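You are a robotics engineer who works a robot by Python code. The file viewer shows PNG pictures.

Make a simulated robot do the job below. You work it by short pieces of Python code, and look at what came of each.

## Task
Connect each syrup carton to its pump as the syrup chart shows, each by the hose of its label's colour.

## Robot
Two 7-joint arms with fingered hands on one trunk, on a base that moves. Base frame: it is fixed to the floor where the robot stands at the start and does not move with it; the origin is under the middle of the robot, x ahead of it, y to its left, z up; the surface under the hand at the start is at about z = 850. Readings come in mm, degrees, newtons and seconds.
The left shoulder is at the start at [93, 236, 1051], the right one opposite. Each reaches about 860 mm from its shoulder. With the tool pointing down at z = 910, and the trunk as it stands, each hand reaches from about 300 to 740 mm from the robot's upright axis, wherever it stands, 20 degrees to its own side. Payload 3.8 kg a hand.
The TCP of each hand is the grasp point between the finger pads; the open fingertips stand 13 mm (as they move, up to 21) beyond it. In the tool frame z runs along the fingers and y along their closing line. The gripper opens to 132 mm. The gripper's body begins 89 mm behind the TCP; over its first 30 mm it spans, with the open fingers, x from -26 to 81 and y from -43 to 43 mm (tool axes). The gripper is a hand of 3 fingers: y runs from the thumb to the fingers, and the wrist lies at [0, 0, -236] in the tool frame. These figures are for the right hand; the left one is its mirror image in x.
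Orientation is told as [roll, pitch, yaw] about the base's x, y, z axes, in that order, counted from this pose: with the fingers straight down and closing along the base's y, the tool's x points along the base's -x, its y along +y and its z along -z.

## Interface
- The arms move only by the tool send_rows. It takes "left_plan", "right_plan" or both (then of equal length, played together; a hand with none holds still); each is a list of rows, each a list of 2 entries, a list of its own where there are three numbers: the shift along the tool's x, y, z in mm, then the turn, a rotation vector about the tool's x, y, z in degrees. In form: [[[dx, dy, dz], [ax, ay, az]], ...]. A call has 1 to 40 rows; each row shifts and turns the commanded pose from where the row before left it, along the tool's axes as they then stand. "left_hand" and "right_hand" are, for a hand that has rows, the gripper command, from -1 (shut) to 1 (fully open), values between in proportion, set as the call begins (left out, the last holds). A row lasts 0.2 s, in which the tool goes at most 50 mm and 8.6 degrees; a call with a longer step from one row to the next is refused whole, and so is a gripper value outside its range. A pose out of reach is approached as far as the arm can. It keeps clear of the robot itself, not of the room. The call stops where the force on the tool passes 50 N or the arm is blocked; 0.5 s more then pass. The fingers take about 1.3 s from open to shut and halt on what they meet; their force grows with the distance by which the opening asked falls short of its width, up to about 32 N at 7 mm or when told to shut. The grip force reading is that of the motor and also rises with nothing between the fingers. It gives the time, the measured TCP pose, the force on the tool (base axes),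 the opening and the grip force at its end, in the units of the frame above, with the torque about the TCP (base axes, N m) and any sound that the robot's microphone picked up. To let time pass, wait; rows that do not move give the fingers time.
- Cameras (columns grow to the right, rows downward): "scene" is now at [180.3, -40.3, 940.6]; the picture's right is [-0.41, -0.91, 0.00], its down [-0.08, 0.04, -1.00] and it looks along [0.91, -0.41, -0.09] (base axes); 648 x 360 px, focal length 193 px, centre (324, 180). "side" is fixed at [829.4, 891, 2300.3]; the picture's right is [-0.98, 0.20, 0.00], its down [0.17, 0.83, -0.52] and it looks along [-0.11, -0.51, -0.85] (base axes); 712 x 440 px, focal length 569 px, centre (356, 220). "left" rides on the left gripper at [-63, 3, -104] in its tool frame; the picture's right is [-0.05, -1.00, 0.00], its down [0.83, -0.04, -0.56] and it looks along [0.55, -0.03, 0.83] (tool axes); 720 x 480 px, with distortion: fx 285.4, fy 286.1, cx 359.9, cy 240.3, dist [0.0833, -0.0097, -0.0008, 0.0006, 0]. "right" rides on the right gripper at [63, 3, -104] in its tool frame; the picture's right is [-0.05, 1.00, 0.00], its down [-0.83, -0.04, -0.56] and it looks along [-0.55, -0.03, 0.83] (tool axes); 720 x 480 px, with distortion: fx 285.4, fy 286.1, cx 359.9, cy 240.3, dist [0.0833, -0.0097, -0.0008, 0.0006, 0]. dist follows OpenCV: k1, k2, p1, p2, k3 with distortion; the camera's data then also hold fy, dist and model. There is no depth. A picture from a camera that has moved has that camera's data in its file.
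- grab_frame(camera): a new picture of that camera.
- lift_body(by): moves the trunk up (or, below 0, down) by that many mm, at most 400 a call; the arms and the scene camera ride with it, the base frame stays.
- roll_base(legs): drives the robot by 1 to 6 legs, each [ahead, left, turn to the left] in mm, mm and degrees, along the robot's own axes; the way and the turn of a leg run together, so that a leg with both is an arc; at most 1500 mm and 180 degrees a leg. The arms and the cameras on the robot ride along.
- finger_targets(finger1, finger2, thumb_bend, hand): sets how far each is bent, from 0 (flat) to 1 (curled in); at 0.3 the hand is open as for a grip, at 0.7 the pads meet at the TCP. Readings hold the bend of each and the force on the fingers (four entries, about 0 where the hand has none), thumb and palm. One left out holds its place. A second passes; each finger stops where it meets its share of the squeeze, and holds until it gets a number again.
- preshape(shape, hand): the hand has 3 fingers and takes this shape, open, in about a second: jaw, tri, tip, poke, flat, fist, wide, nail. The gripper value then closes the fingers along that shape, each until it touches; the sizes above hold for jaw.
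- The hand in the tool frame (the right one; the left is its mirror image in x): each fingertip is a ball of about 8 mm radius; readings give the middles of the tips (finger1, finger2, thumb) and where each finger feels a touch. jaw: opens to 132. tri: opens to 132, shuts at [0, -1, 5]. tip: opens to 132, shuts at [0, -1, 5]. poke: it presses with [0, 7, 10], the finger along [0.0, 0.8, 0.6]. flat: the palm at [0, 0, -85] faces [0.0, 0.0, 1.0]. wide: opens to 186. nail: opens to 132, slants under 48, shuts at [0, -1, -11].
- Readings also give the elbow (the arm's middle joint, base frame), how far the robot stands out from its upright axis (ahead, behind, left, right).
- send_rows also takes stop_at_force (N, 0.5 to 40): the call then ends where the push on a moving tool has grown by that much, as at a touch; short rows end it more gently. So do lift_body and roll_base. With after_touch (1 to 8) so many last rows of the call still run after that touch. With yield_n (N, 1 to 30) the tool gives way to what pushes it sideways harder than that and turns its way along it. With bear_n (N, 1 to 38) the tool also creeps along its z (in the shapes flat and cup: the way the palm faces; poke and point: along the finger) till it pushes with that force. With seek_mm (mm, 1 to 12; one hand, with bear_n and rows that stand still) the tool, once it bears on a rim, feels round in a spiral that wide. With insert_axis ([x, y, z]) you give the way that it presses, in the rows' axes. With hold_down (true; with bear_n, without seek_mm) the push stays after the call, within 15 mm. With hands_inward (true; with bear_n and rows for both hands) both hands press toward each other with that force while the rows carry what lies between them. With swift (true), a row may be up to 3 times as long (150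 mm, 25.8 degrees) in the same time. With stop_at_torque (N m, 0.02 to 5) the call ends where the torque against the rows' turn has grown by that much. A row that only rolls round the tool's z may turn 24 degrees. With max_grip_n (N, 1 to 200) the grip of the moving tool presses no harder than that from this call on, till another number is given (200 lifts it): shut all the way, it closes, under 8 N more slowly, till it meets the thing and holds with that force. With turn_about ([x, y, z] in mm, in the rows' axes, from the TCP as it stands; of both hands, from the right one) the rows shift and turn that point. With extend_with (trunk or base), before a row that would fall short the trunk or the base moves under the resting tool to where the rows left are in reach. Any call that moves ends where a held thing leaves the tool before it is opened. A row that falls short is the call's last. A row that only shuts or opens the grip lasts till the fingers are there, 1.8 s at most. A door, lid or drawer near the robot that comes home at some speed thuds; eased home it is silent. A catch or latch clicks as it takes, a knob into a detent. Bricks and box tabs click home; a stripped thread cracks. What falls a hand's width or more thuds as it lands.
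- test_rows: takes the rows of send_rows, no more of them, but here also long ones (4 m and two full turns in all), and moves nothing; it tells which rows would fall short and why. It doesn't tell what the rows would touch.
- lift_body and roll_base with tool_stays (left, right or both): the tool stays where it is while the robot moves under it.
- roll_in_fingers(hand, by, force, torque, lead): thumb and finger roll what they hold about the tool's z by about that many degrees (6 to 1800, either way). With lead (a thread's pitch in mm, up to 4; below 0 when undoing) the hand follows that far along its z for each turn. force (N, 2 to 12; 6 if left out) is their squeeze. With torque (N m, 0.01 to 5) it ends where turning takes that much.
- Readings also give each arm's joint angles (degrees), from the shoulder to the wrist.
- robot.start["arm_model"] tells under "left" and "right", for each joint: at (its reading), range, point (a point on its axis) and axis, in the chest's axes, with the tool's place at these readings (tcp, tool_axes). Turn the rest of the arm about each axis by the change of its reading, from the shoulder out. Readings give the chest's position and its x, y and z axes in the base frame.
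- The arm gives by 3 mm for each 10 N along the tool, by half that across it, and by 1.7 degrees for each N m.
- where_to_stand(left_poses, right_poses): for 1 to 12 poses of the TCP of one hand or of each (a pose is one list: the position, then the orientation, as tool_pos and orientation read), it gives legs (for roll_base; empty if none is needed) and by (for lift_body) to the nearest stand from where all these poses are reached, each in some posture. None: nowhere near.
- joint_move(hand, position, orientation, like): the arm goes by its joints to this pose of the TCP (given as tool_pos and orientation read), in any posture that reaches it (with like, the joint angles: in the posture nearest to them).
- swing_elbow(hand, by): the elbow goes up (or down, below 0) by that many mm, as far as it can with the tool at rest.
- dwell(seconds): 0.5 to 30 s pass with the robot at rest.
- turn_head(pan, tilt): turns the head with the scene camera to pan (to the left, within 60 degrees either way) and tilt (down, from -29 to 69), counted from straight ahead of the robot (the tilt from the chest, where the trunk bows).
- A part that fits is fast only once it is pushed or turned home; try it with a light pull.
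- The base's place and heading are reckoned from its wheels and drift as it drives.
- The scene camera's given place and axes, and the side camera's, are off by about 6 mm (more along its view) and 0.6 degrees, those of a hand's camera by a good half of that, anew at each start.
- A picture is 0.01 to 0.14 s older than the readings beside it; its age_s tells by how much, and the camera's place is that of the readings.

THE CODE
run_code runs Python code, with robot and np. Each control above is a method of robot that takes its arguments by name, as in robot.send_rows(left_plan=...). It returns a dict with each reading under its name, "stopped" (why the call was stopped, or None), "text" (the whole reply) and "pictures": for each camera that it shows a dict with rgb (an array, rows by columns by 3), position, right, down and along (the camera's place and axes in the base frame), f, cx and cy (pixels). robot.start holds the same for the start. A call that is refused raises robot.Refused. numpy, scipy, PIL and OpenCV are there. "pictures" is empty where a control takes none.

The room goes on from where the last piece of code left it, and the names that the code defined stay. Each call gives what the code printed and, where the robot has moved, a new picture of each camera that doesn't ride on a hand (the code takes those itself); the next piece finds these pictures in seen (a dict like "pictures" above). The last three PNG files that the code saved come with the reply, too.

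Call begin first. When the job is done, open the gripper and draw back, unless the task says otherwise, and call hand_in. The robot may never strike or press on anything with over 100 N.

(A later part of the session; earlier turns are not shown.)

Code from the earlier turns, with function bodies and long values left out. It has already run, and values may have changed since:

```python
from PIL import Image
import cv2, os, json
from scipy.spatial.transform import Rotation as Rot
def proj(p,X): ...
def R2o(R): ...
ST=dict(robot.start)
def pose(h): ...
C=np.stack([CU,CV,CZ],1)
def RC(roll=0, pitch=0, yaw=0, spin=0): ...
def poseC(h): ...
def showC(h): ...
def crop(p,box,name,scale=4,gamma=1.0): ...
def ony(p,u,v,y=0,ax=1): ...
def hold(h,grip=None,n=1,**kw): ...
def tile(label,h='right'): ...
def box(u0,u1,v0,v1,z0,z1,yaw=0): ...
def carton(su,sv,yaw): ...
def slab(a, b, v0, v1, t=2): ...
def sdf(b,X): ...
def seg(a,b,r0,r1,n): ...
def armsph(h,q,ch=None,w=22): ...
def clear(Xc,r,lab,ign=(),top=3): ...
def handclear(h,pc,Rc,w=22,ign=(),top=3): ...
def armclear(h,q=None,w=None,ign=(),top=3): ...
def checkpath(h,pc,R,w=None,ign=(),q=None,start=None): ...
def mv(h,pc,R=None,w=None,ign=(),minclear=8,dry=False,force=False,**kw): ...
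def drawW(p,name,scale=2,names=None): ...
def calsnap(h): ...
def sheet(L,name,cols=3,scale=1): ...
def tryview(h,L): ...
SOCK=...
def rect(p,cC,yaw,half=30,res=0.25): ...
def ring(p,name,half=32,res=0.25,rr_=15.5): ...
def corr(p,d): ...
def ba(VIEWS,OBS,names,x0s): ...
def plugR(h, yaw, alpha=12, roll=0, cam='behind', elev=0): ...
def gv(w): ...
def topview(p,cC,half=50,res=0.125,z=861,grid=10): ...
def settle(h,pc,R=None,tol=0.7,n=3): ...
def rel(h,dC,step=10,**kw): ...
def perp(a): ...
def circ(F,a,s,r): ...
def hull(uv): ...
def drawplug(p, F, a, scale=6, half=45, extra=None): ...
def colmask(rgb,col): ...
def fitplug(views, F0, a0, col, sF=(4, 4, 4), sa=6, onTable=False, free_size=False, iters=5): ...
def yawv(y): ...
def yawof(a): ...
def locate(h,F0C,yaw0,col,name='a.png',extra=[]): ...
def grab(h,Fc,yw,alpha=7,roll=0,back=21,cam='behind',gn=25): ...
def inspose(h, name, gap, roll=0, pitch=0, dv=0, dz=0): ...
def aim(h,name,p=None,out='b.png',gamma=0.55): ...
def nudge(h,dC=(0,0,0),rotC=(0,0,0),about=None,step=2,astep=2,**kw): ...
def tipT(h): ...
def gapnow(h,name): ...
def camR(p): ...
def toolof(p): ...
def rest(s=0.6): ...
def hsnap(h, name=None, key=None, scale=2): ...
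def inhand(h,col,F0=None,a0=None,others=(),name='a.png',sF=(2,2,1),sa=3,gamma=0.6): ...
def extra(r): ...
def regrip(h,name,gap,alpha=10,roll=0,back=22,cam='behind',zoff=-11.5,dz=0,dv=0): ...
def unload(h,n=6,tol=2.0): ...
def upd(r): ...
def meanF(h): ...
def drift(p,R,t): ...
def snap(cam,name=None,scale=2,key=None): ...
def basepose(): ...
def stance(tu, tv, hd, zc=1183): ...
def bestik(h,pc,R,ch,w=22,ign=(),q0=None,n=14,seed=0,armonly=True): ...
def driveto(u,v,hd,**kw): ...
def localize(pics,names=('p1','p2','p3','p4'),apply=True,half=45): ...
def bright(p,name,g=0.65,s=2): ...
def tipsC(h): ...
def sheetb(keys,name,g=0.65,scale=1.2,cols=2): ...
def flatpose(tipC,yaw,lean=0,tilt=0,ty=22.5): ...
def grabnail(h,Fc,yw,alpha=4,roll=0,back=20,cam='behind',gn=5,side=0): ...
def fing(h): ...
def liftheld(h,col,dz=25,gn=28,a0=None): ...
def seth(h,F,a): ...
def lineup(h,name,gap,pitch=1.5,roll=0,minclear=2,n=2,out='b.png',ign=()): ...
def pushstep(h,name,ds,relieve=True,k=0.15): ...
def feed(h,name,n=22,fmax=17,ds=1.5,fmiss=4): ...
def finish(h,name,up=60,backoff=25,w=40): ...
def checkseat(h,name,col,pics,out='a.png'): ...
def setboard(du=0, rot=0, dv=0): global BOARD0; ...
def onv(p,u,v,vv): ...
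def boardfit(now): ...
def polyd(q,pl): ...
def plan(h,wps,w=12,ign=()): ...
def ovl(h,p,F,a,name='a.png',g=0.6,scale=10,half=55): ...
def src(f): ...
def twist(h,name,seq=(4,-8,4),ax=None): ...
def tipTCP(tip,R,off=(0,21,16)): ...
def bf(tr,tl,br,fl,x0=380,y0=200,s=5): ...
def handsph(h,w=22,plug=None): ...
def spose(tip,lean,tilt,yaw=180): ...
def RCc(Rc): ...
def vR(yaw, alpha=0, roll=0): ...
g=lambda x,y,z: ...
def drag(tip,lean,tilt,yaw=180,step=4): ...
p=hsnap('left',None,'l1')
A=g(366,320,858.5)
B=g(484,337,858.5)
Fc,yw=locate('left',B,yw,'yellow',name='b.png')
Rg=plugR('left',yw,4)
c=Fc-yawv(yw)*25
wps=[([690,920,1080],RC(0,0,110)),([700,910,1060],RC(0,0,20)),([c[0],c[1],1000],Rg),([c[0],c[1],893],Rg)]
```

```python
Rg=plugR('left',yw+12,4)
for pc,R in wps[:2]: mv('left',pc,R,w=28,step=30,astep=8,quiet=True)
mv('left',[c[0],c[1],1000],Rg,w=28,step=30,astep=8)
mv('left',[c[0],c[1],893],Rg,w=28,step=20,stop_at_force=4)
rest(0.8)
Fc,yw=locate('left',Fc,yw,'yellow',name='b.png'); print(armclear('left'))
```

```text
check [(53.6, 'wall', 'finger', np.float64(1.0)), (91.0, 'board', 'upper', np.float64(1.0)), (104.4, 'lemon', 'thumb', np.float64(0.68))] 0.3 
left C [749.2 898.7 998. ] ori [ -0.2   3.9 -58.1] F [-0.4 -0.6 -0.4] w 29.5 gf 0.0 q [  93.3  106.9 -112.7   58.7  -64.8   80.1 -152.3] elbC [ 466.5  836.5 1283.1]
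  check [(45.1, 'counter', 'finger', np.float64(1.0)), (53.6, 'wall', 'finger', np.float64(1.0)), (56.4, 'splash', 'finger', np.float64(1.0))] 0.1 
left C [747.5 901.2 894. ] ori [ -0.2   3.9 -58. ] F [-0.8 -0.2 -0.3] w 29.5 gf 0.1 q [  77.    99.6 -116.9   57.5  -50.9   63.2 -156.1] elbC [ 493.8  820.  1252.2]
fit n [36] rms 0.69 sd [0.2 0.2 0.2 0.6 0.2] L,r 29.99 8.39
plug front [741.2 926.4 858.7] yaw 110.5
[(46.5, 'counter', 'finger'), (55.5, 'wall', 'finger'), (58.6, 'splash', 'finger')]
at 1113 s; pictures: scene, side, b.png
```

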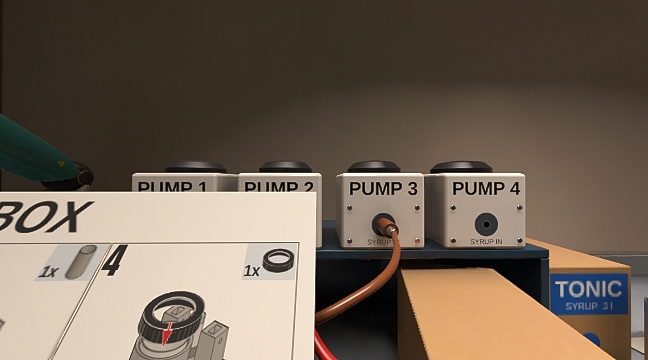

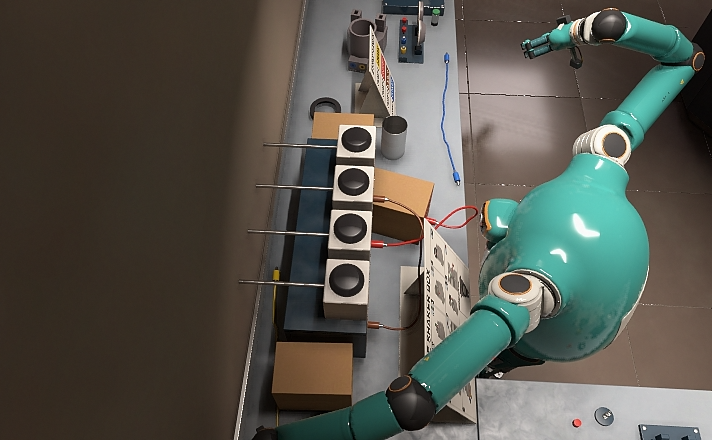

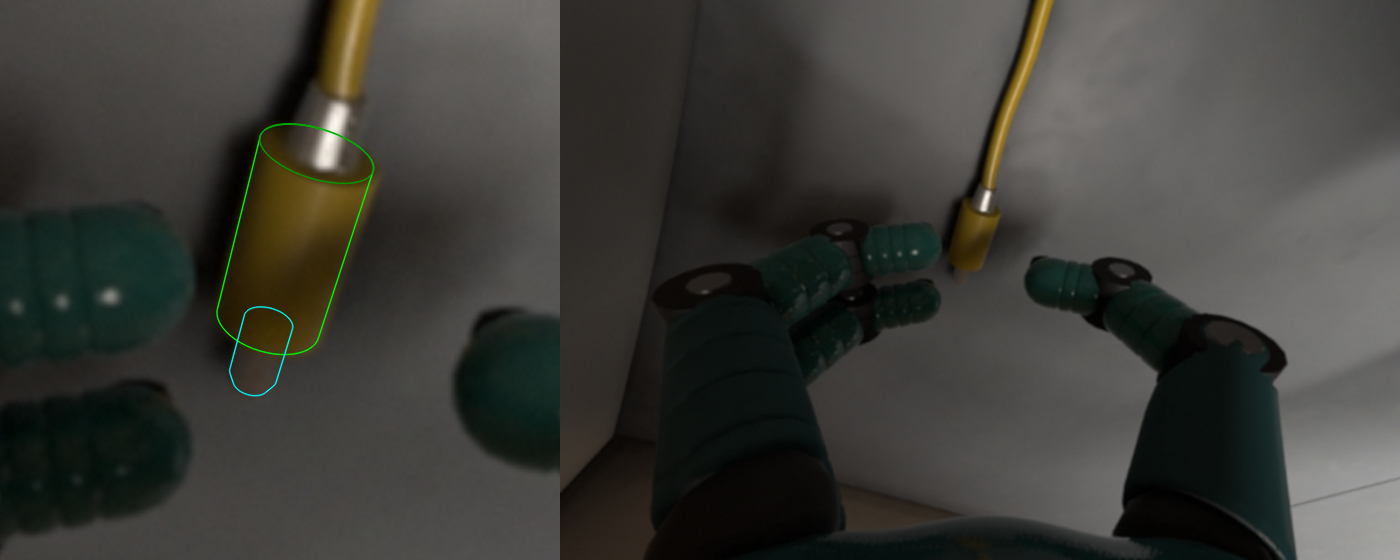

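```python
c20=Fc-yawv(yw)*19.5; y2=yw+6
grabnail('left',c20+yawv(y2)*19.5,y2,alpha=4,back=19.5)
t,Rg=poseC('left'); print('geom',np.round(Rg.T@(Fc-t),1))
liftheld('left','yellow',gn=20)
```

```text
left C [747.8 907.7 857.6] ori [  0.3   4.2 -63.5] F [0.3 0.8 0. ] w 29.5 gf 0.1 q [  70.1   96.2 -116.3   55.2  -46.4   58.1 -163.8] elbC [ 503.6  812.4 1237.7]
left C [750.  908.9 848.7] ori [  0.3   4.  -63.4] F [0.1 0.7 2.7] w 29.6 gf 0.2 q [  67.9   94.6 -115.8   53.5  -44.4   57.2 -165. ] elbC [ 511.1  811.  1229.3]
  tips [[-12.4, 22.8, -11.0], [11.4, 22.5, -9.8], [0.7, -23.0, -12.0]] ff [2.4, 0.0, 0.1, 0.0, 0.3, 0.1] touch [[-16.1, 16.0, -3.0], None, [-5.1, -18.2, -3.4]] w 29.6 gf 0.2 M [-0.02, -0.07, -0.01]
left C [749.3 908.7 847.2] ori [  0.2   4.  -63.5] F [0.  0.4 4.3] w 14.0 gf 5.1 q [  67.8   94.6 -115.8   53.5  -44.4   57.2 -165. ] elbC [ 506.7  811.  1225.4]
  tips [[-11.8, 13.6, -12.0], [12.1, 14.3, -10.9], [-0.1, -17.8, -12.0]] ff [3.8, 2.6, 0.0, 0.1, 5.1, 0.1] touch [[-11.6, 9.3, -6.4], [12.3, 8.3, -11.1], [-0.3, -11.0, -10.6]] w 14.0 gf 5.1 M [-0.0, -0.03, -0.02]
geom [ 20.2   0.7 -10.1]
left C [748.4 908.2 871.7] ori [  0.    3.8 -63.2] F [ 0.3 -0.1 -0.1] w 13.5 gf 5.0 q [  71.2   97.4 -115.    55.5  -47.9   60.  -163.2] elbC [ 498.1  817.2 1240.6]
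  tips [[-11.7, 13.1, -11.1], [12.1, 14.3, -10.9], [-0.1, -17.8, -12.0]] ff [1.3, 2.8, 0.0, 0.0, 4.1, 0.0] touch [[-10.9, 6.2, -11.5], [11.8, 8.8, -11.0], [-0.5, -10.7, -12.7]] w 13.5 gf 5.0 M [0.0, 0.03, -0.03]
  tips [[-12.1, 12.5, -11.3], [12.2, 13.1, -10.8], [-0.3, -17.2, -12.0]] ff [8.4, 9.8, 0.0, 0.0, 18.2, 0.0] touch [[-11.3, 7.1, -11.6], [12.2, 7.6, -11.0], [0.0, -11.4, -11.8]] w 11.4 gf 20.3 M [0.04, 0.01, 0.01]
fit n [18] rms 0.69 sd [0.7 0.2 0.7 0.8 1.5] L,r 30.0 8.4
in hand F [ 15.623   1.435 -11.369] a [0.803 0.009 0.596]
at 1127 s; pictures: scene, side, a.png
```

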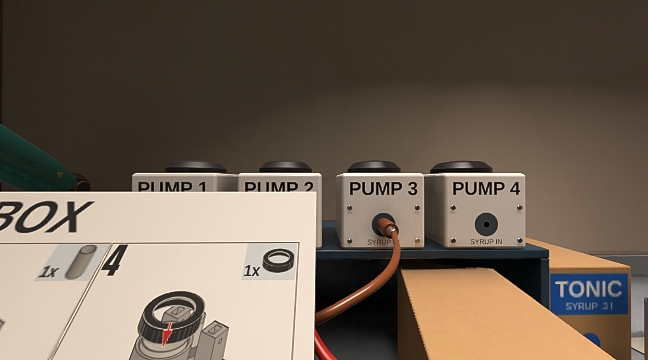

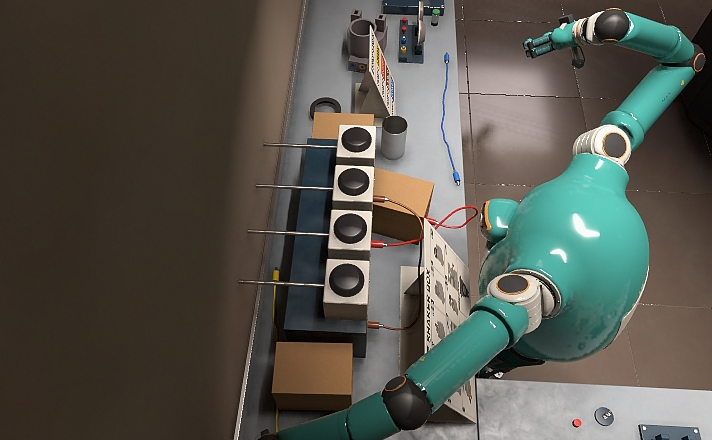

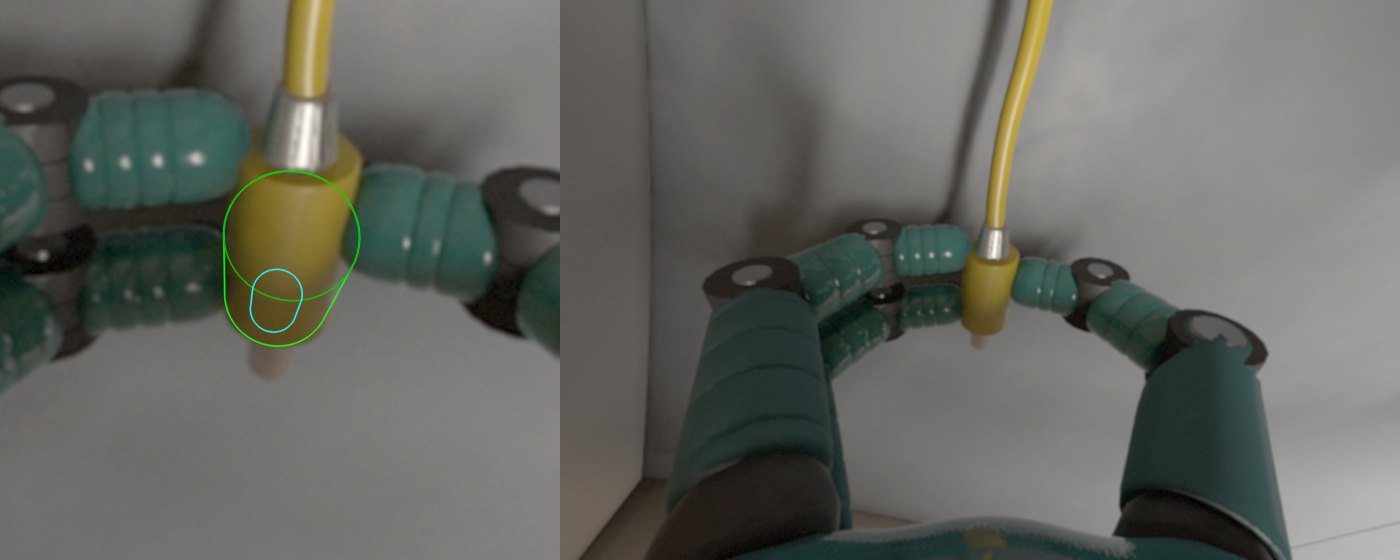

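```python
def ovl2(h,p,F,a,name='a.png',g=0.55,box=(290,170,430,330),s=7):
    pT,RT=pose(h); a=np.array(a,float)/np.linalg.norm(a); F=np.array(F,float)
    im=(255*(p['rgb'][box[1]:box[3],box[0]:box[2]]/255.)**g).astype(np.uint8)
    im=cv2.resize(im,None,fx=s,fy=s,interpolation=cv2.INTER_CUBIC)
    P2=lambda X:((proj(p,pT+np.atleast_2d(X)@RT.T)+0.5-box[:2])*s).astype(np.int32)
    e1=np.cross(a,(0,0,1)); e1/=np.linalg.norm(e1); e2=np.cross(a,e1); th=np.linspace(0,2*np.pi,60)[:,None]
    cir=lambda d,r:F+a*d+r*(np.cos(th)*e1+np.sin(th)*e2)
    for ds,col in ((((0,8.5),(-30,8.5)),(0,255,0)),(((0,4),(12,4),(14,2.6)),(0,255,255)),(((-30,5),(-40,3.6)),(255,0,255))):
        pts=np.vstack([P2(cir(d,r)) for d,r in ds]); cv2.polylines(im,[cv2.convexHull(pts)],True,col,1,cv2.LINE_AA)
    cv2.polylines(im,[P2(cir(-30,8.5))],True,(0,200,0),1,cv2.LINE_AA)
    for t in ST[h+'_fingertips']:
        c=P2(np.array(t,float))[0]; r=8/np.linalg.norm(pT+RT@np.array(t)-p['position'])*p['f']*s
        cv2.circle(im,tuple(int(x) for x in c),int(r),(255,255,255),1,cv2.LINE_AA)
    Image.fromarray(im).save(name)
rest(0.5); p=hsnap('left',None,'l1')
ovl2('left',p,(20.2,-2,-10.3),(0.997,-0.03,0.07),box=(290,170,440,320))
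q=hsnap('right',None,'r1'); 
```

```text
at 1127 s; pictures: scene, side, a.png
```

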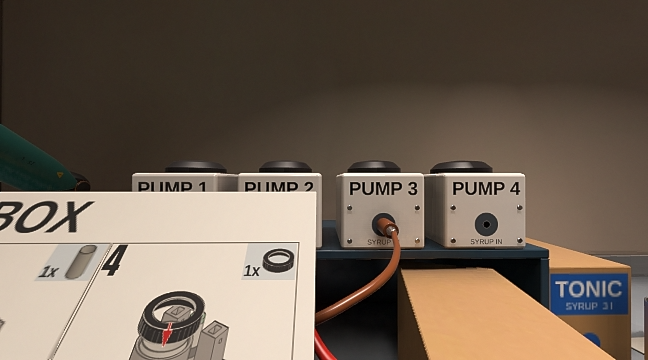

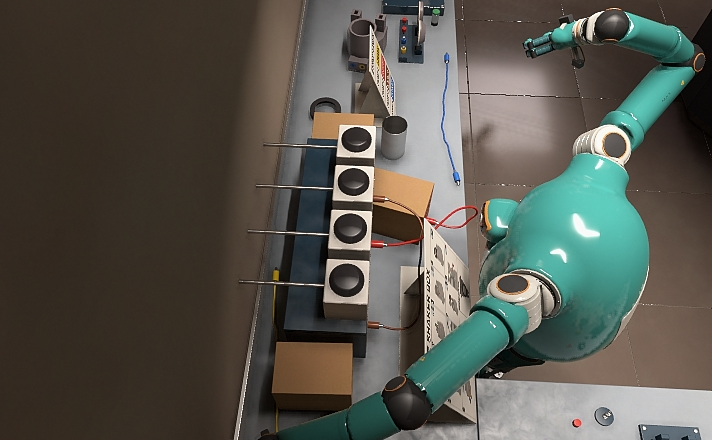

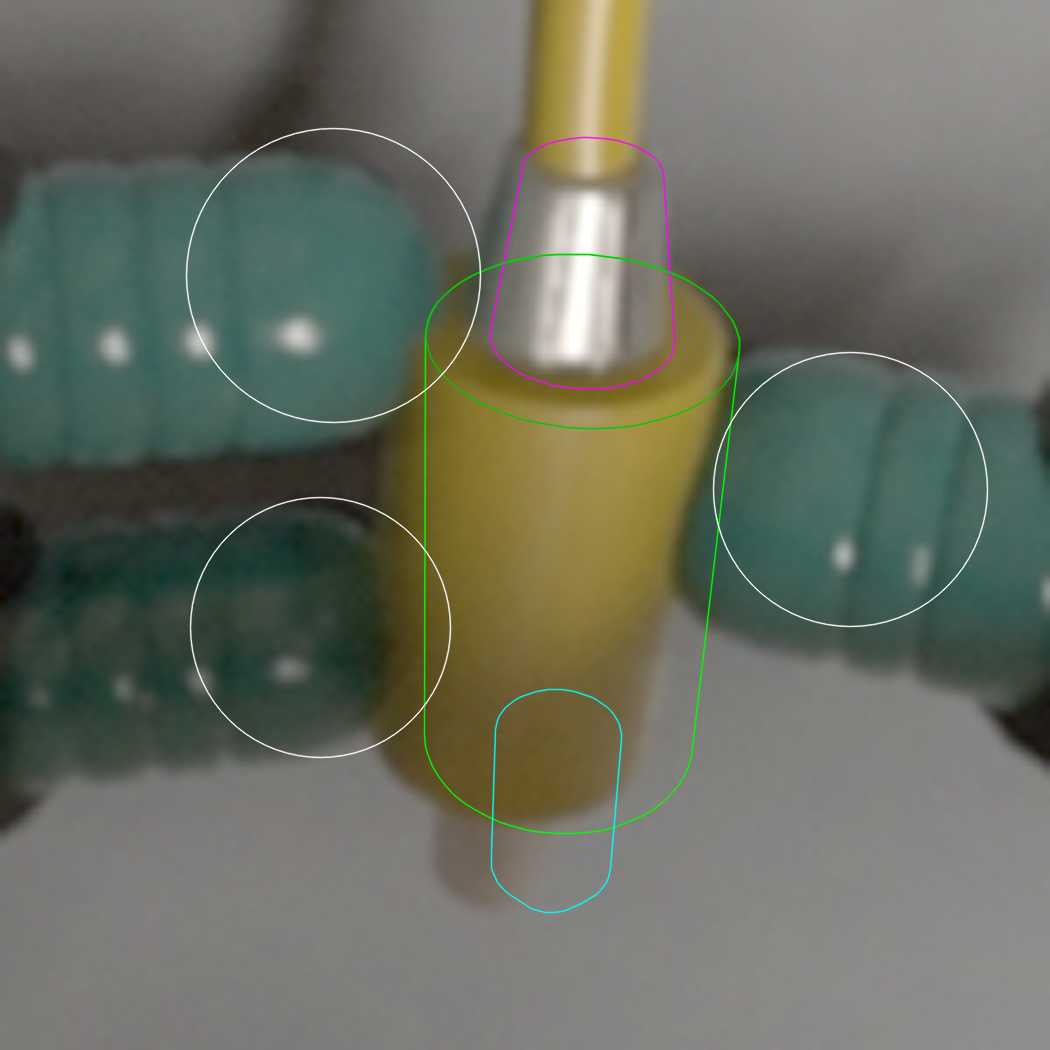

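```python
a=np.array([0.996,0.055,0.07]); seth('left',np.array([19.7,1.2,-10.3]),a/np.linalg.norm(a))
def tl(R,ang,dirn=35):
    ax=np.array([np.sin(np.radians(dirn)),-np.cos(np.radians(dirn)),0])  # fingers swing toward dirn
    return C@Rot.from_rotvec(ax*ang,degrees=True).as_matrix()@C.T@R
print((C.T@tl(vR(120),40))[:,2])
wps=[([770,935,1000],tl(vR(125),8)),([785,945,1150],tl(vR(130),25)),([790,945,1290],tl(vR(135),45)),([785,945,1405],tl(vR(140),62))]
plan('left',wps)
for pc,R in wps[:2]: mv('left',pc,R,w=12,step=14,stop_at_force=3)
d=snap('side',None,2,'d1'); crop(d,(220,260,420,440),'b.png',scale=5,gamma=0.7)
```

```text
[ 0.5  0.4 -0.8]
[ 770  935 1000] ([(40.3, 'counter', 'finger', np.float64(0.12)), (48.3, 'wall', 'finger', np.float64(1.0)), (59.3, 'splash', 'finger', np.float64(0.12))], np.float64(0.0), array([  86.2,  109.1, -108. ,   57.2,  -63.4,   70.6, -153.2]))
[ 785  945 1150] ([(48.5, 'wall', 'finger', np.float64(0.1)), (94.9, 'board', 'upper', np.float64(0.1)), (130.8, 'ribL', 'upper', np.float64(0.1))], np.float64(0.0), array([  97.4,  118.5,  -88.2,   67.7,  -91.3,   81.3, -139.1]))
[ 790  945 1290] ([(52.4, 'wall', 'finger', np.float64(0.11)), (113.6, 'board', 'upper', np.float64(0.11)), (142.7, 'ribL', 'upper', np.float64(0.11))], np.float64(0.0), array([ 102.4,  120.8,  -71.7,   75.8, -111.3,   86.3, -131.2]))
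[ 785  945 1405] ([(61.1, 'wall', 'finger', np.float64(0.14)), (119.7, 'board', 'upper', np.float64(0.14)), (145.7, 'ribL', 'upper', np.float64(0.14))], np.float64(0.0), array([ 106. ,  118.9,  -60.5,   78.2, -126.3,   86.9, -129.1]))
  check [(40.3, 'counter', 'finger', np.float64(0.12)), (48.3, 'wall', 'finger', np.float64(1.0)), (59.3, 'splash', 'finger', np.float64(0.12))] 0.0 
left C [773.  936.3 998.5] ori [  7.9   0.3 -55.1] F [-0.9  0.5 -1.4] w 11.4 gf 19.5 q [  82.8  108.1 -105.1   55.9  -62.9   70.7 -153.7] elbC [ 460.1  838.3 1280.8]
  check [(45.6, 'wall', 'finger', np.float64(0.1)), (92.7, 'board', 'upper', np.float64(0.1)), (129.1, 'ribL', 'upper', np.float64(0.1))] 0.0 
left C [ 784.   944.9 1147.7] ori [ 25.   -2.4 -50.3] F [-0.1  0.3  0.1] w 10.7 gf 20.0 q [  95.2  119.2  -86.5   68.4  -90.5   80.7 -138.7] elbC [ 409.9  863.6 1297. ]
at 1141 s; pictures: scene, side, b.png
```

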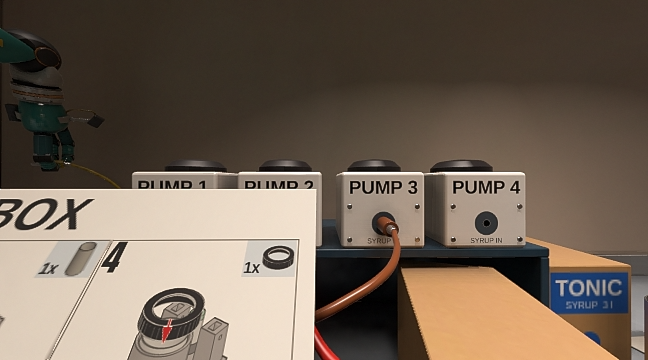

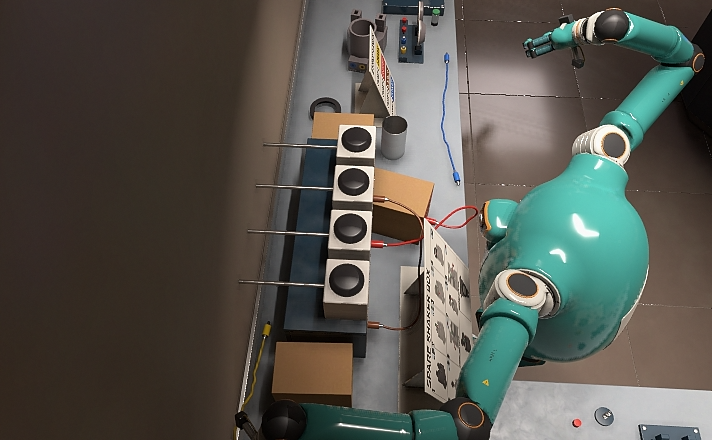

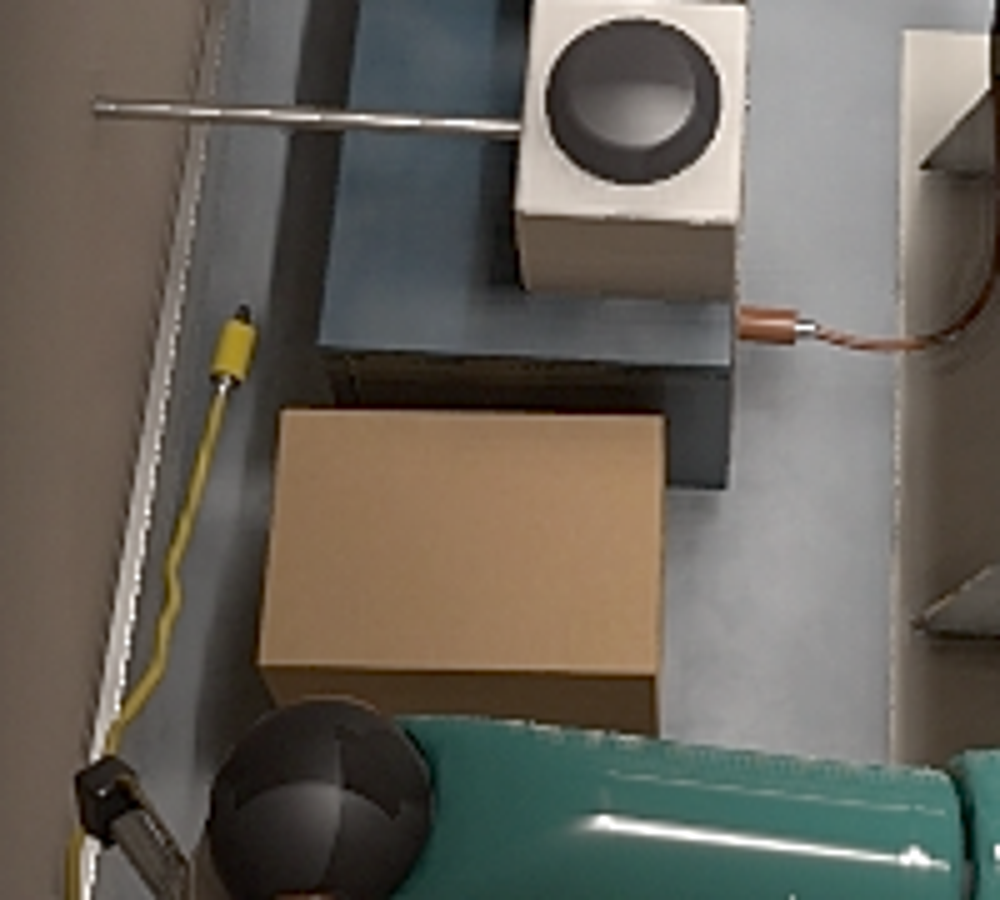

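```python
wps=[([780,955,1290],tl(vR(128),45)),([765,960,1385],tl(vR(130),60))]
for pc,R in wps: mv('left',pc,R,w=12,step=12,stop_at_force=3)
rest(1.0); fing('left')
d=snap('side',None,2,'d1'); crop(d,(180,300,420,440),'b.png',scale=5,gamma=0.7)
p=hsnap('left',None,'l1'); bright(p,'a.png')
```

```text
check [(54.3, 'wall', 'finger', np.float64(0.11)), (113.3, 'board', 'upper', np.float64(0.11)), (140.9, 'ribL', 'upper', np.float64(0.11))] 0.0 
left C [ 782.9  951.7 1292.9] ori [ 45.   -2.  -52.7] F [ 0.2 -0.3 -0.1] w 10.4 gf 19.7 q [ 100.4  121.9  -70.    75.9 -110.6   86.2 -138.9] elbC [ 389.8  871.8 1305.5]
  check [(68.1, 'wall', 'finger', np.float64(0.17)), (122.3, 'board', 'upper', np.float64(0.17)), (145.9, 'ribL', 'upper', np.float64(0.17))] 0.0 
left C [ 765.7  959.9 1385.1] ori [ 59.7  -4.4 -52.6] F [-0.7 -0.7  0.8] w 10.5 gf 20.0 q [ 103.6  123.8  -61.3   81.  -121.4   85.8 -138.9] elbC [ 381.7  878.  1301.2]
  tips [[-12.1, 12.5, -11.3], [12.2, 13.1, -10.8], [0.1, -16.9, -11.8]] ff [9.2, 9.8, 0.1, 0.0, 19.1, 0.1] touch [[-11.1, 6.9, -11.1], [11.6, 6.7, -11.4], [0.1, -10.6, -10.3]] w 10.5 gf 20.0 M [-0.0, 0.01, -0.01]
at 1159 s; pictures: scene, side, b.png, a.png
```

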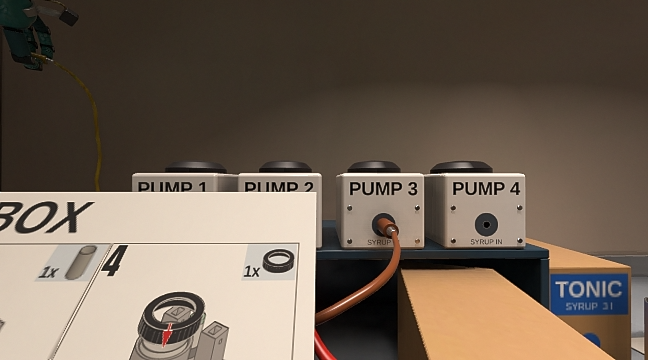

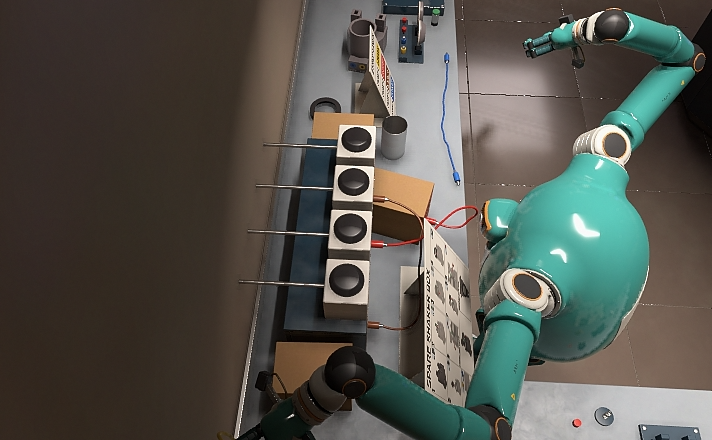

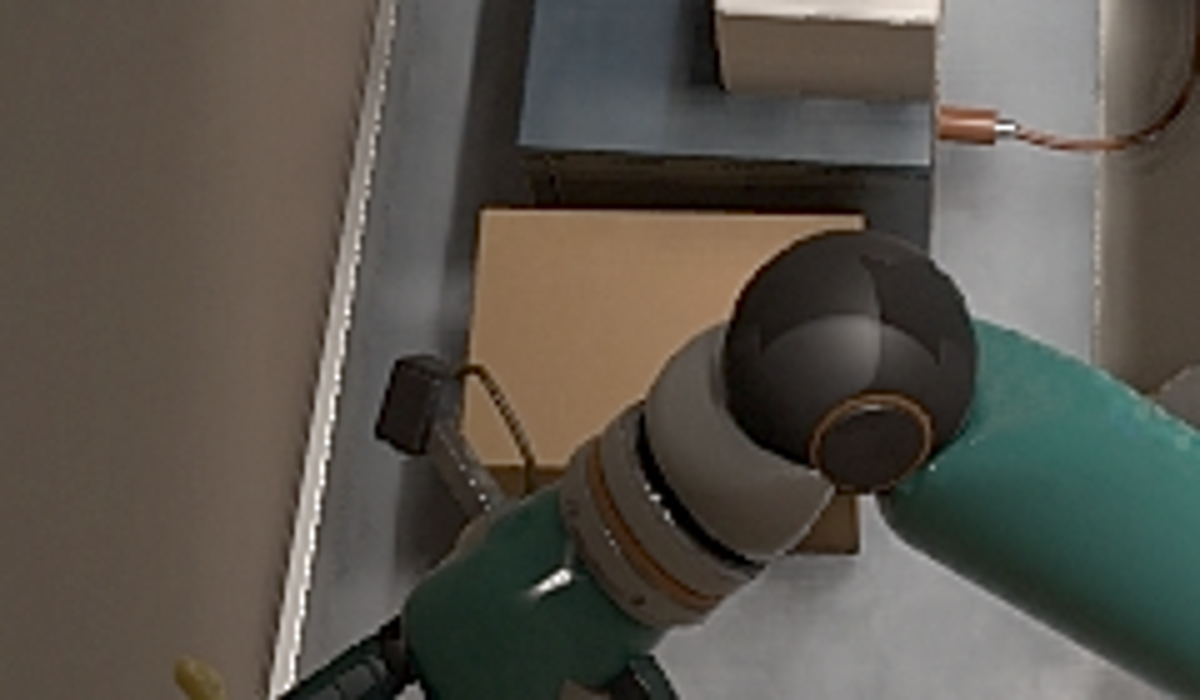

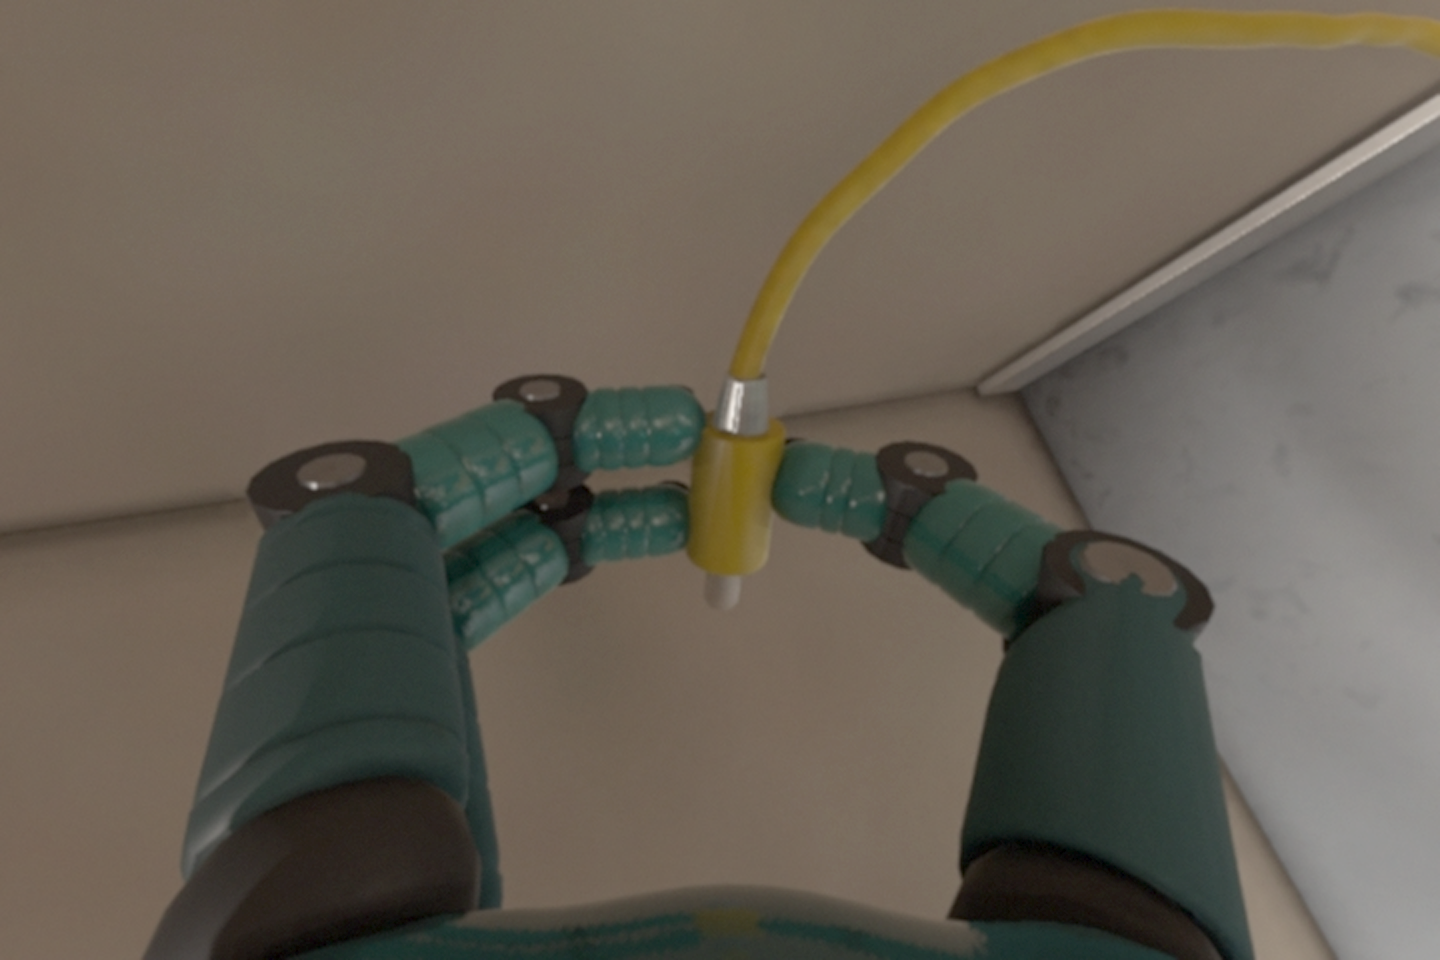

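```python
wps=[([670,980,1390],tl(vR(150),55,45)),([660,980,1390],tl(vR(220),55,45)),([660,985,1390],tl(vR(280),55,45)),([660,990,1390],tl(vR(320),55,45))]
plan('left',wps)
for pc,R in wps: mv('left',pc,R,w=12,step=14,astep=4,stop_at_force=3,quiet=True)
upd(robot.turn_head(pan=60,tilt=0))
rest(2.0); fing('left'); showC('left')
p=hsnap('left',None,'l1'); bright(p,'a.png')
```

```text
[ 670  980 1390] ([(106.7, 'wall', 'finger', np.float64(0.17)), (127.0, 'board', 'upper', np.float64(0.17)), (147.9, 'ribL', 'upper', np.float64(0.17))], np.float64(0.2), array([ 104.6,  130. ,  -54.7,   88.7, -123.3,  102.6, -125.9]))
[ 660  980 1390] ([(129.0, 'board', 'upper', np.float64(1.0)), (149.9, 'ribL', 'upper', np.float64(0.06)), (186.3, 'wall', 'thumb', np.float64(1.0))], np.float64(0.2), array([ 114.8,  129.1,  -59.3,   90.5, -127.6,  106.8,  -58.5]))
[ 660  985 1390] ([(123.3, 'board', 'upper', np.float64(1.0)), (149.3, 'ribL', 'upper', np.float64(1.0)), (180.7, 'wall', 'thumb', np.float64(0.57))], np.float64(0.2), array([ 123.4,  127.8,  -64.1,   90. , -131.9,  108.8,   -1.4]))
[ 660  990 1390] ([(119.4, 'board', 'upper', np.float64(1.0)), (148.0, 'ribL', 'upper', np.float64(1.0)), (184.8, 'wall', 'thumb', np.float64(0.11))], np.float64(0.2), array([ 129.2,  127.2,  -67.4,   89.3, -134.7,  109.6,   36.4]))
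  tips [[-12.1, 12.5, -11.3], [12.7, 12.5, -11.0], [0.5, -16.2, -10.8]] ff [10.0, 8.4, 0.0, 0.1, 17.8, 0.0] touch [[-9.4, 6.1, -5.0], [10.7, 7.3, -12.4], [0.0, -11.3, -11.5]] w 10.4 gf 19.4 M [-0.03, -0.02, -0.01]
left C [ 662.   987.8 1390.2] ori [-54.5   3.9 137.9] F [-0.6  0.   0. ] w 10.4 gf 19.4 q [ 121.7  127.6  -63.    88.6 -131.3  108.1   38.2] elbC [ 365.8  891.4 1275.4]
at 1182 s; pictures: scene, side, a.png
```

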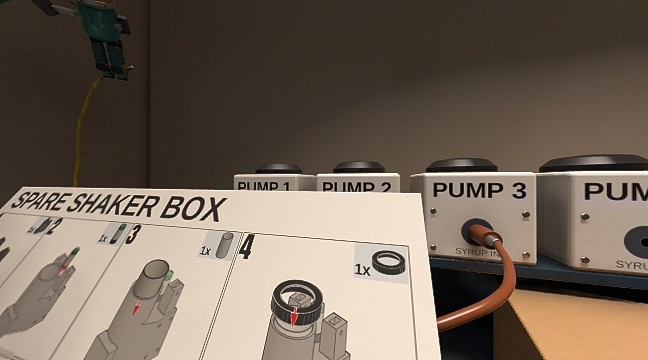

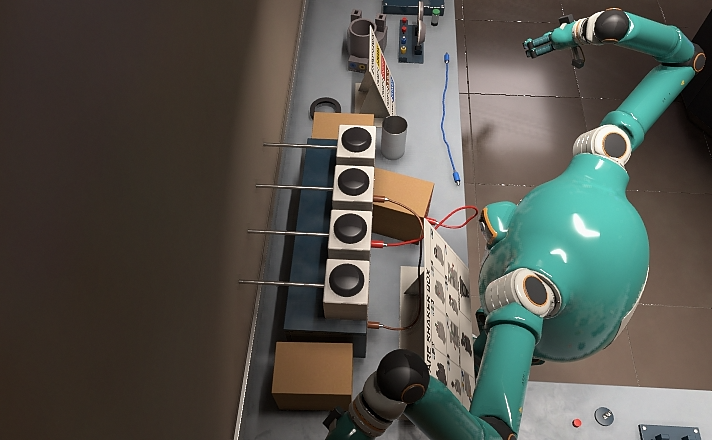

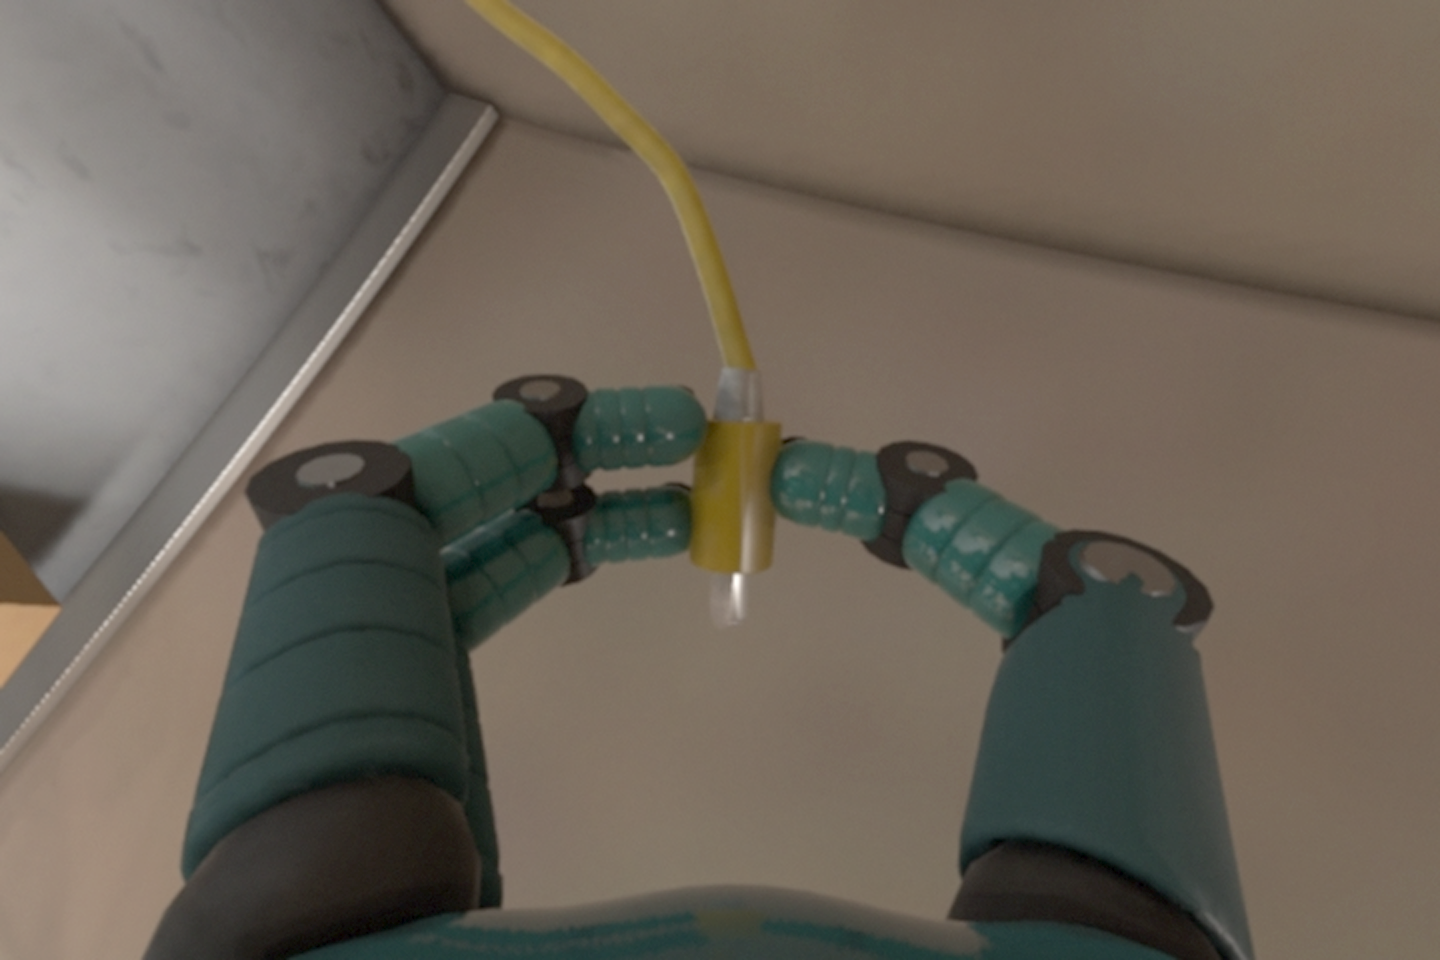

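```python
wps=[([480,1040,1390],tl(vR(320),55,65)),([480,1035,1330],tl(vR(320),45,65)),([530,980,1220],tl(vR(320),28,58)),([590,910,1080],tl(vR(320),12,50)),([640,850,960],vR(320,0))]
plan('left',wps)
mv('left',*wps[0],w=12,step=10,astep=3,stop_at_force=3); rest(3.0)
for pc,R in wps[1:]: mv('left',pc,R,w=12,step=12,astep=3,stop_at_force=3,quiet=True)
rest(1.0); fing('left'); showC('left')
p=hsnap('left',None,'l1'); bright(p,'a.png')
```

```text
[ 480 1040 1390] ([(126.5, 'board', 'upper', np.float64(0.08)), (149.9, 'lwall', 'thumb', np.float64(1.0)), (151.1, 'ribL', 'upper', np.float64(0.08))], np.float64(15.5), array([ 102.8,  147. ,  -47.1,   97.5, -126.5,  115. ,   24.7]))
[ 480 1035 1330] ([(134.5, 'board', 'upper', np.float64(1.0)), (141.7, 'lwall', 'thumb', np.float64(1.0)), (157.3, 'ribL', 'upper', np.float64(1.0))], np.float64(35.0), array([  99.7,  147. ,  -53.7,   92.1, -117.1,  115. ,   29.6]))
[ 530  980 1220] ([(134.3, 'board', 'upper', np.float64(0.12)), (148.9, 'lwall', 'thumb', np.float64(0.12)), (155.2, 'ribL', 'upper', np.float64(1.0))], np.float64(34.9), array([ 106.7,  147. ,  -71.3,  100.3, -101.8,  115. ,   47.9]))
[ 590  910 1080] ([(132.1, 'board', 'finger', np.float64(1.0)), (143.6, 'lemon', 'finger', np.float64(1.0)), (151.1, 'ribL', 'upper', np.float64(0.55))], np.float64(18.5), array([ 97.1, 146.1, -92.3, 107. , -85.6,  89. ,  61.4]))
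[640 850 960] ([(43.1, 'lemon', 'finger', np.float64(1.0)), (113.0, 'counter', 'finger', np.float64(1.0)), (124.4, 'board', 'upper', np.float64(1.0))], np.float64(0.0), array([  99.9,  129.4, -115.3,   98.1,  -77.2,   73. ,   64.5]))
  check [(126.5, 'board', 'upper', np.float64(0.08)), (149.9, 'lwall', 'thumb', np.float64(1.0)), (151.1, 'ribL', 'upper', np.float64(0.08))] 15.5 left hand would fall short: row 7 (row 7: joint 2, 6 at its end (1 is at the shoulder); short by 27.0 mm and 2.0 degrees; another posture of the arm reaches the last pose; with extend_with the robot looks for a place from which the rows are in reach)
Traceback (most recent call last):
  File "code161", line 3, in <module>
    mv('left',*wps[0],w=12,step=10,astep=3,stop_at_force=3); rest(3.0)
    ~~^^^^^^^^^^^^^^^^^^^^^^^^^^^^^^^^^^^^^^^^^^^^^^^^^^^^^
  File "code17", line 82, in mv
    if (not ok or c[0][0]<minclear) and not force: raise RuntimeError('move refused by my check')
                                                   ^^^^^^^^^^^^^^^^^^^^^^^^^^^^^^^^^^^^^^^^^^^^^^
RuntimeError: move refused by my check
at 1182 s; pictures: scene, side
```

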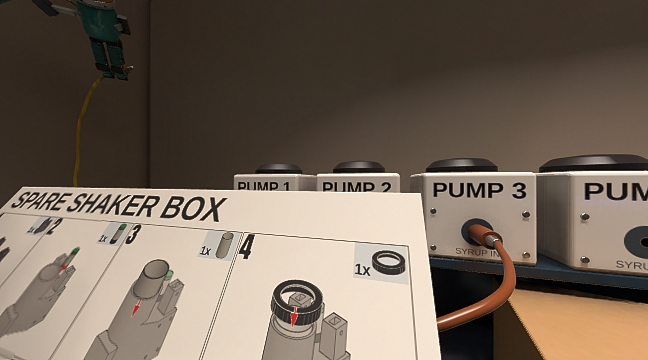

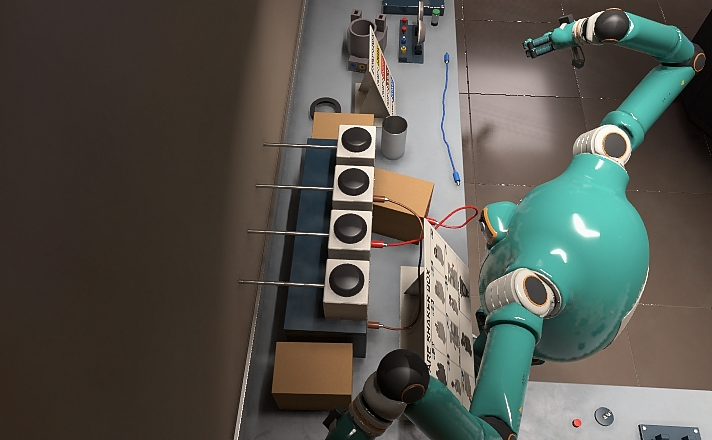

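```python
a=np.array([0.996,0.055,0.07]); seth('left',np.array([19.7,1.2,-10.3]),a/np.linalg.norm(a))
SOCK['lemon']=(np.array([606,688,899.4]),1.0)
T=[('hang',[480,1040,1390],tl(vR(320),55,55)),('B',[430,1060,848],vR(135,4)),('A',[650,840,848],vR(320,4)),('lem25',*inspose('left','lemon',25,0,1)),('lem0',*inspose('left','lemon',0,0,1)),('p1',*inspose('left','p1',22,0,1)),('p1_0',*inspose('left','p1',0,0,1))]
for st in [(62,410,-10),(55,405,0)]:
    ax,ch=stance(*st); print('stance',st,ax)
    for nm,pc,R in T:
        o=bestik('left',np.array(pc,float),R,ch,w=12,n=10,q0=[95,110,-90,90,-70,80,-120 if nm=='B' else 60])
        o=[x for x in o if x[2][0]>30 and x[2][2]<0]
        o.sort(key=lambda x:-min(x[0][0],60)-min(x[1],20))
        print('  ',nm,[(x[0],x[1],np.round(x[2]).tolist(),np.round(x[3]).tolist()) for x in o[:1]])
```

```text
stance (62, 410, -10) [126.  398.7   0. ]
   hang [((197.6, 'sidestuff', 'upper'), 12, [94.0, 128.0, -44.0, 98.0, -112.0, 103.0, 42.0], [162.0, 928.0, 1315.0])]
   B [((126.0, 'lwall', 'fore'), 18, [77.0, 113.0, -122.0, 84.0, -61.0, 48.0, -154.0], [242.0, 938.0, 1277.0])]
   A [((91.5, 'lemon', 'fore'), 52, [75.0, 87.0, -95.0, 81.0, -73.0, 57.0, 64.0], [377.0, 892.0, 1224.0])]
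   lem25 [((36.2, 'board', 'fore'), 19, [108.0, 87.0, -125.0, 119.0, -92.0, 51.0, 153.0], [382.0, 870.0, 1297.0])]
   lem0 [((52.2, 'board', 'fore'), 22, [108.0, 84.0, -125.0, 114.0, -88.0, 50.0, 149.0], [395.0, 859.0, 1297.0])]
   p1 [((117.6, 'dome1', 'fore'), 6, [139.0, 69.0, -124.0, 122.0, -65.0, 62.0, 166.0], [397.0, 772.0, 1409.0])]
   p1_0 [((108.2, 'dome1', 'fore'), 10, [137.0, 68.0, -124.0, 118.0, -64.0, 62.0, 162.0], [403.0, 765.0, 1406.0])]
stance (55, 405, 0) [120. 405.   0.]
   hang [((204.2, 'sidestuff', 'upper'), 10, [139.0, 110.0, -86.0, 96.0, -119.0, 105.0, 45.0], [162.0, 942.0, 1319.0])]
   B [((125.9, 'lwall', 'fore'), 22, [83.0, 100.0, -118.0, 79.0, -65.0, 53.0, -150.0], [219.0, 951.0, 1258.0])]
   A [((90.7, 'board', 'fore'), 21, [97.0, 65.0, -126.0, 68.0, -51.0, 50.0, 54.0], [387.0, 851.0, 1247.0])]
   lem25 [((37.8, 'board', 'fore'), 18, [114.0, 67.0, -129.0, 109.0, -81.0, 45.0, 147.0], [373.0, 840.0, 1316.0])]
   lem0 [((55.0, 'board', 'fore'), 17, [113.0, 64.0, -130.0, 103.0, -76.0, 45.0, 142.0], [384.0, 827.0, 1314.0])]
   p1 [((117.6, 'dome1', 'fore'), 14, [136.0, 55.0, -119.0, 112.0, -60.0, 60.0, 158.0], [366.0, 753.0, 1413.0])]
   p1_0 [((108.2, 'dome1', 'fore'), 18, [134.0, 53.0, -119.0, 107.0, -59.0, 60.0, 154.0], [374.0, 746.0, 1408.0])]
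at 1182 s; pictures: none, as the robot has not moved
```

```python
upd(robot.turn_head(pan=15,tilt=0))
r=robot.roll_base(legs=[[0,0,30.0]],tool_stays='left'); upd(r); print(r['stopped'],basepose())
showC('left'); showC('right'); fing('left')
ps=snap('scene',None,2,'s1'); localize([ps],names=('p3','p4'),apply=False)
plan('left',wps)
```

```text
None (np.float64(130.29766004950403), np.float64(399.4330705436509), np.float64(-1.7231160745326202))
left C [ 664.2  982.1 1394.7] ori [-55.1   3.6 137.6] F [ 0.   0.2 -0.7] w 10.1 gf 20.0 q [ 115.8   88.2  -69.2   73.2 -121.5   92.7   50.3] elbC [ 297.7  892.9 1345.4]
right C [ 412.2  -20.4 1278.6] ori [  0.1 -45.8 -20.9] F [ 0.6 -0.7  0.4] w 38.2 gf 0.0 q [119.7 125.  -59.9 136.5 100.5 -95.1 -32.7] elbC [  71.1 -139.2 1286.9]
  tips [[-12.1, 12.5, -11.3], [12.7, 12.5, -11.0], [-0.1, -16.1, -12.4]] ff [9.4, 9.5, 0.0, 0.0, 18.3, 0.1] touch [[-10.8, 7.7, -4.7], [11.0, 7.0, -11.9], [0.1, -11.1, -11.0]] w 10.1 gf 20.0 M [-0.02, -0.04, -0.01]
localize [] corr [0.0, 0.0, 0.0] sd [15.0, 15.0, 1.0] res []
base [130.3 399.4  -1.7]
[ 480 1040 1390] ([(157.4, 'lwall', 'thumb', np.float64(1.0)), (201.7, 'sidestuff', 'upper', np.float64(0.08)), (209.0, 'wall', 'thumb', np.float64(0.08))], np.float64(0.3), array([ 120.3,  108.6,  -68.5,   95.9, -124.6,  112.3,   40.2]))
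[ 480 1035 1330] ([(156.2, 'lwall', 'thumb', np.float64(1.0)), (202.0, 'sidestuff', 'upper', np.float64(1.0)), (234.6, 'board', 'upper', np.float64(1.0))], np.float64(0.0), array([ 117.2,  111.3,  -71.8,   96.6, -114.5,  111.1,   45.3]))
[ 530  980 1220] ([(161.8, 'lwall', 'thumb', np.float64(0.12)), (197.1, 'board', 'finger', np.float64(1.0)), (199.6, 'sidestuff', 'upper', np.float64(1.0))], np.float64(0.0), array([110.2, 108.1, -79.5,  96.1, -96.8, 101.5,  58.5]))
[ 590  910 1080] ([(132.1, 'board', 'finger', np.float64(1.0)), (143.6, 'lemon', 'finger', np.float64(1.0)), (195.6, 'sidestuff', 'upper', np.float64(1.0))], np.float64(0.3), array([ 98.6,  97.1, -87.6,  91.1, -83.8,  85.9,  66. ]))
[640 850 960] ([(43.1, 'lemon', 'finger', np.float64(1.0)), (113.0, 'counter', 'finger', np.float64(1.0)), (131.2, 'board', 'finger', np.float64(0.11))], np.float64(0.0), array([ 88.1,  79.7, -90.7,  75.7, -74.8,  77.4,  63.8]))
at 1188 s; pictures: scene, side
```

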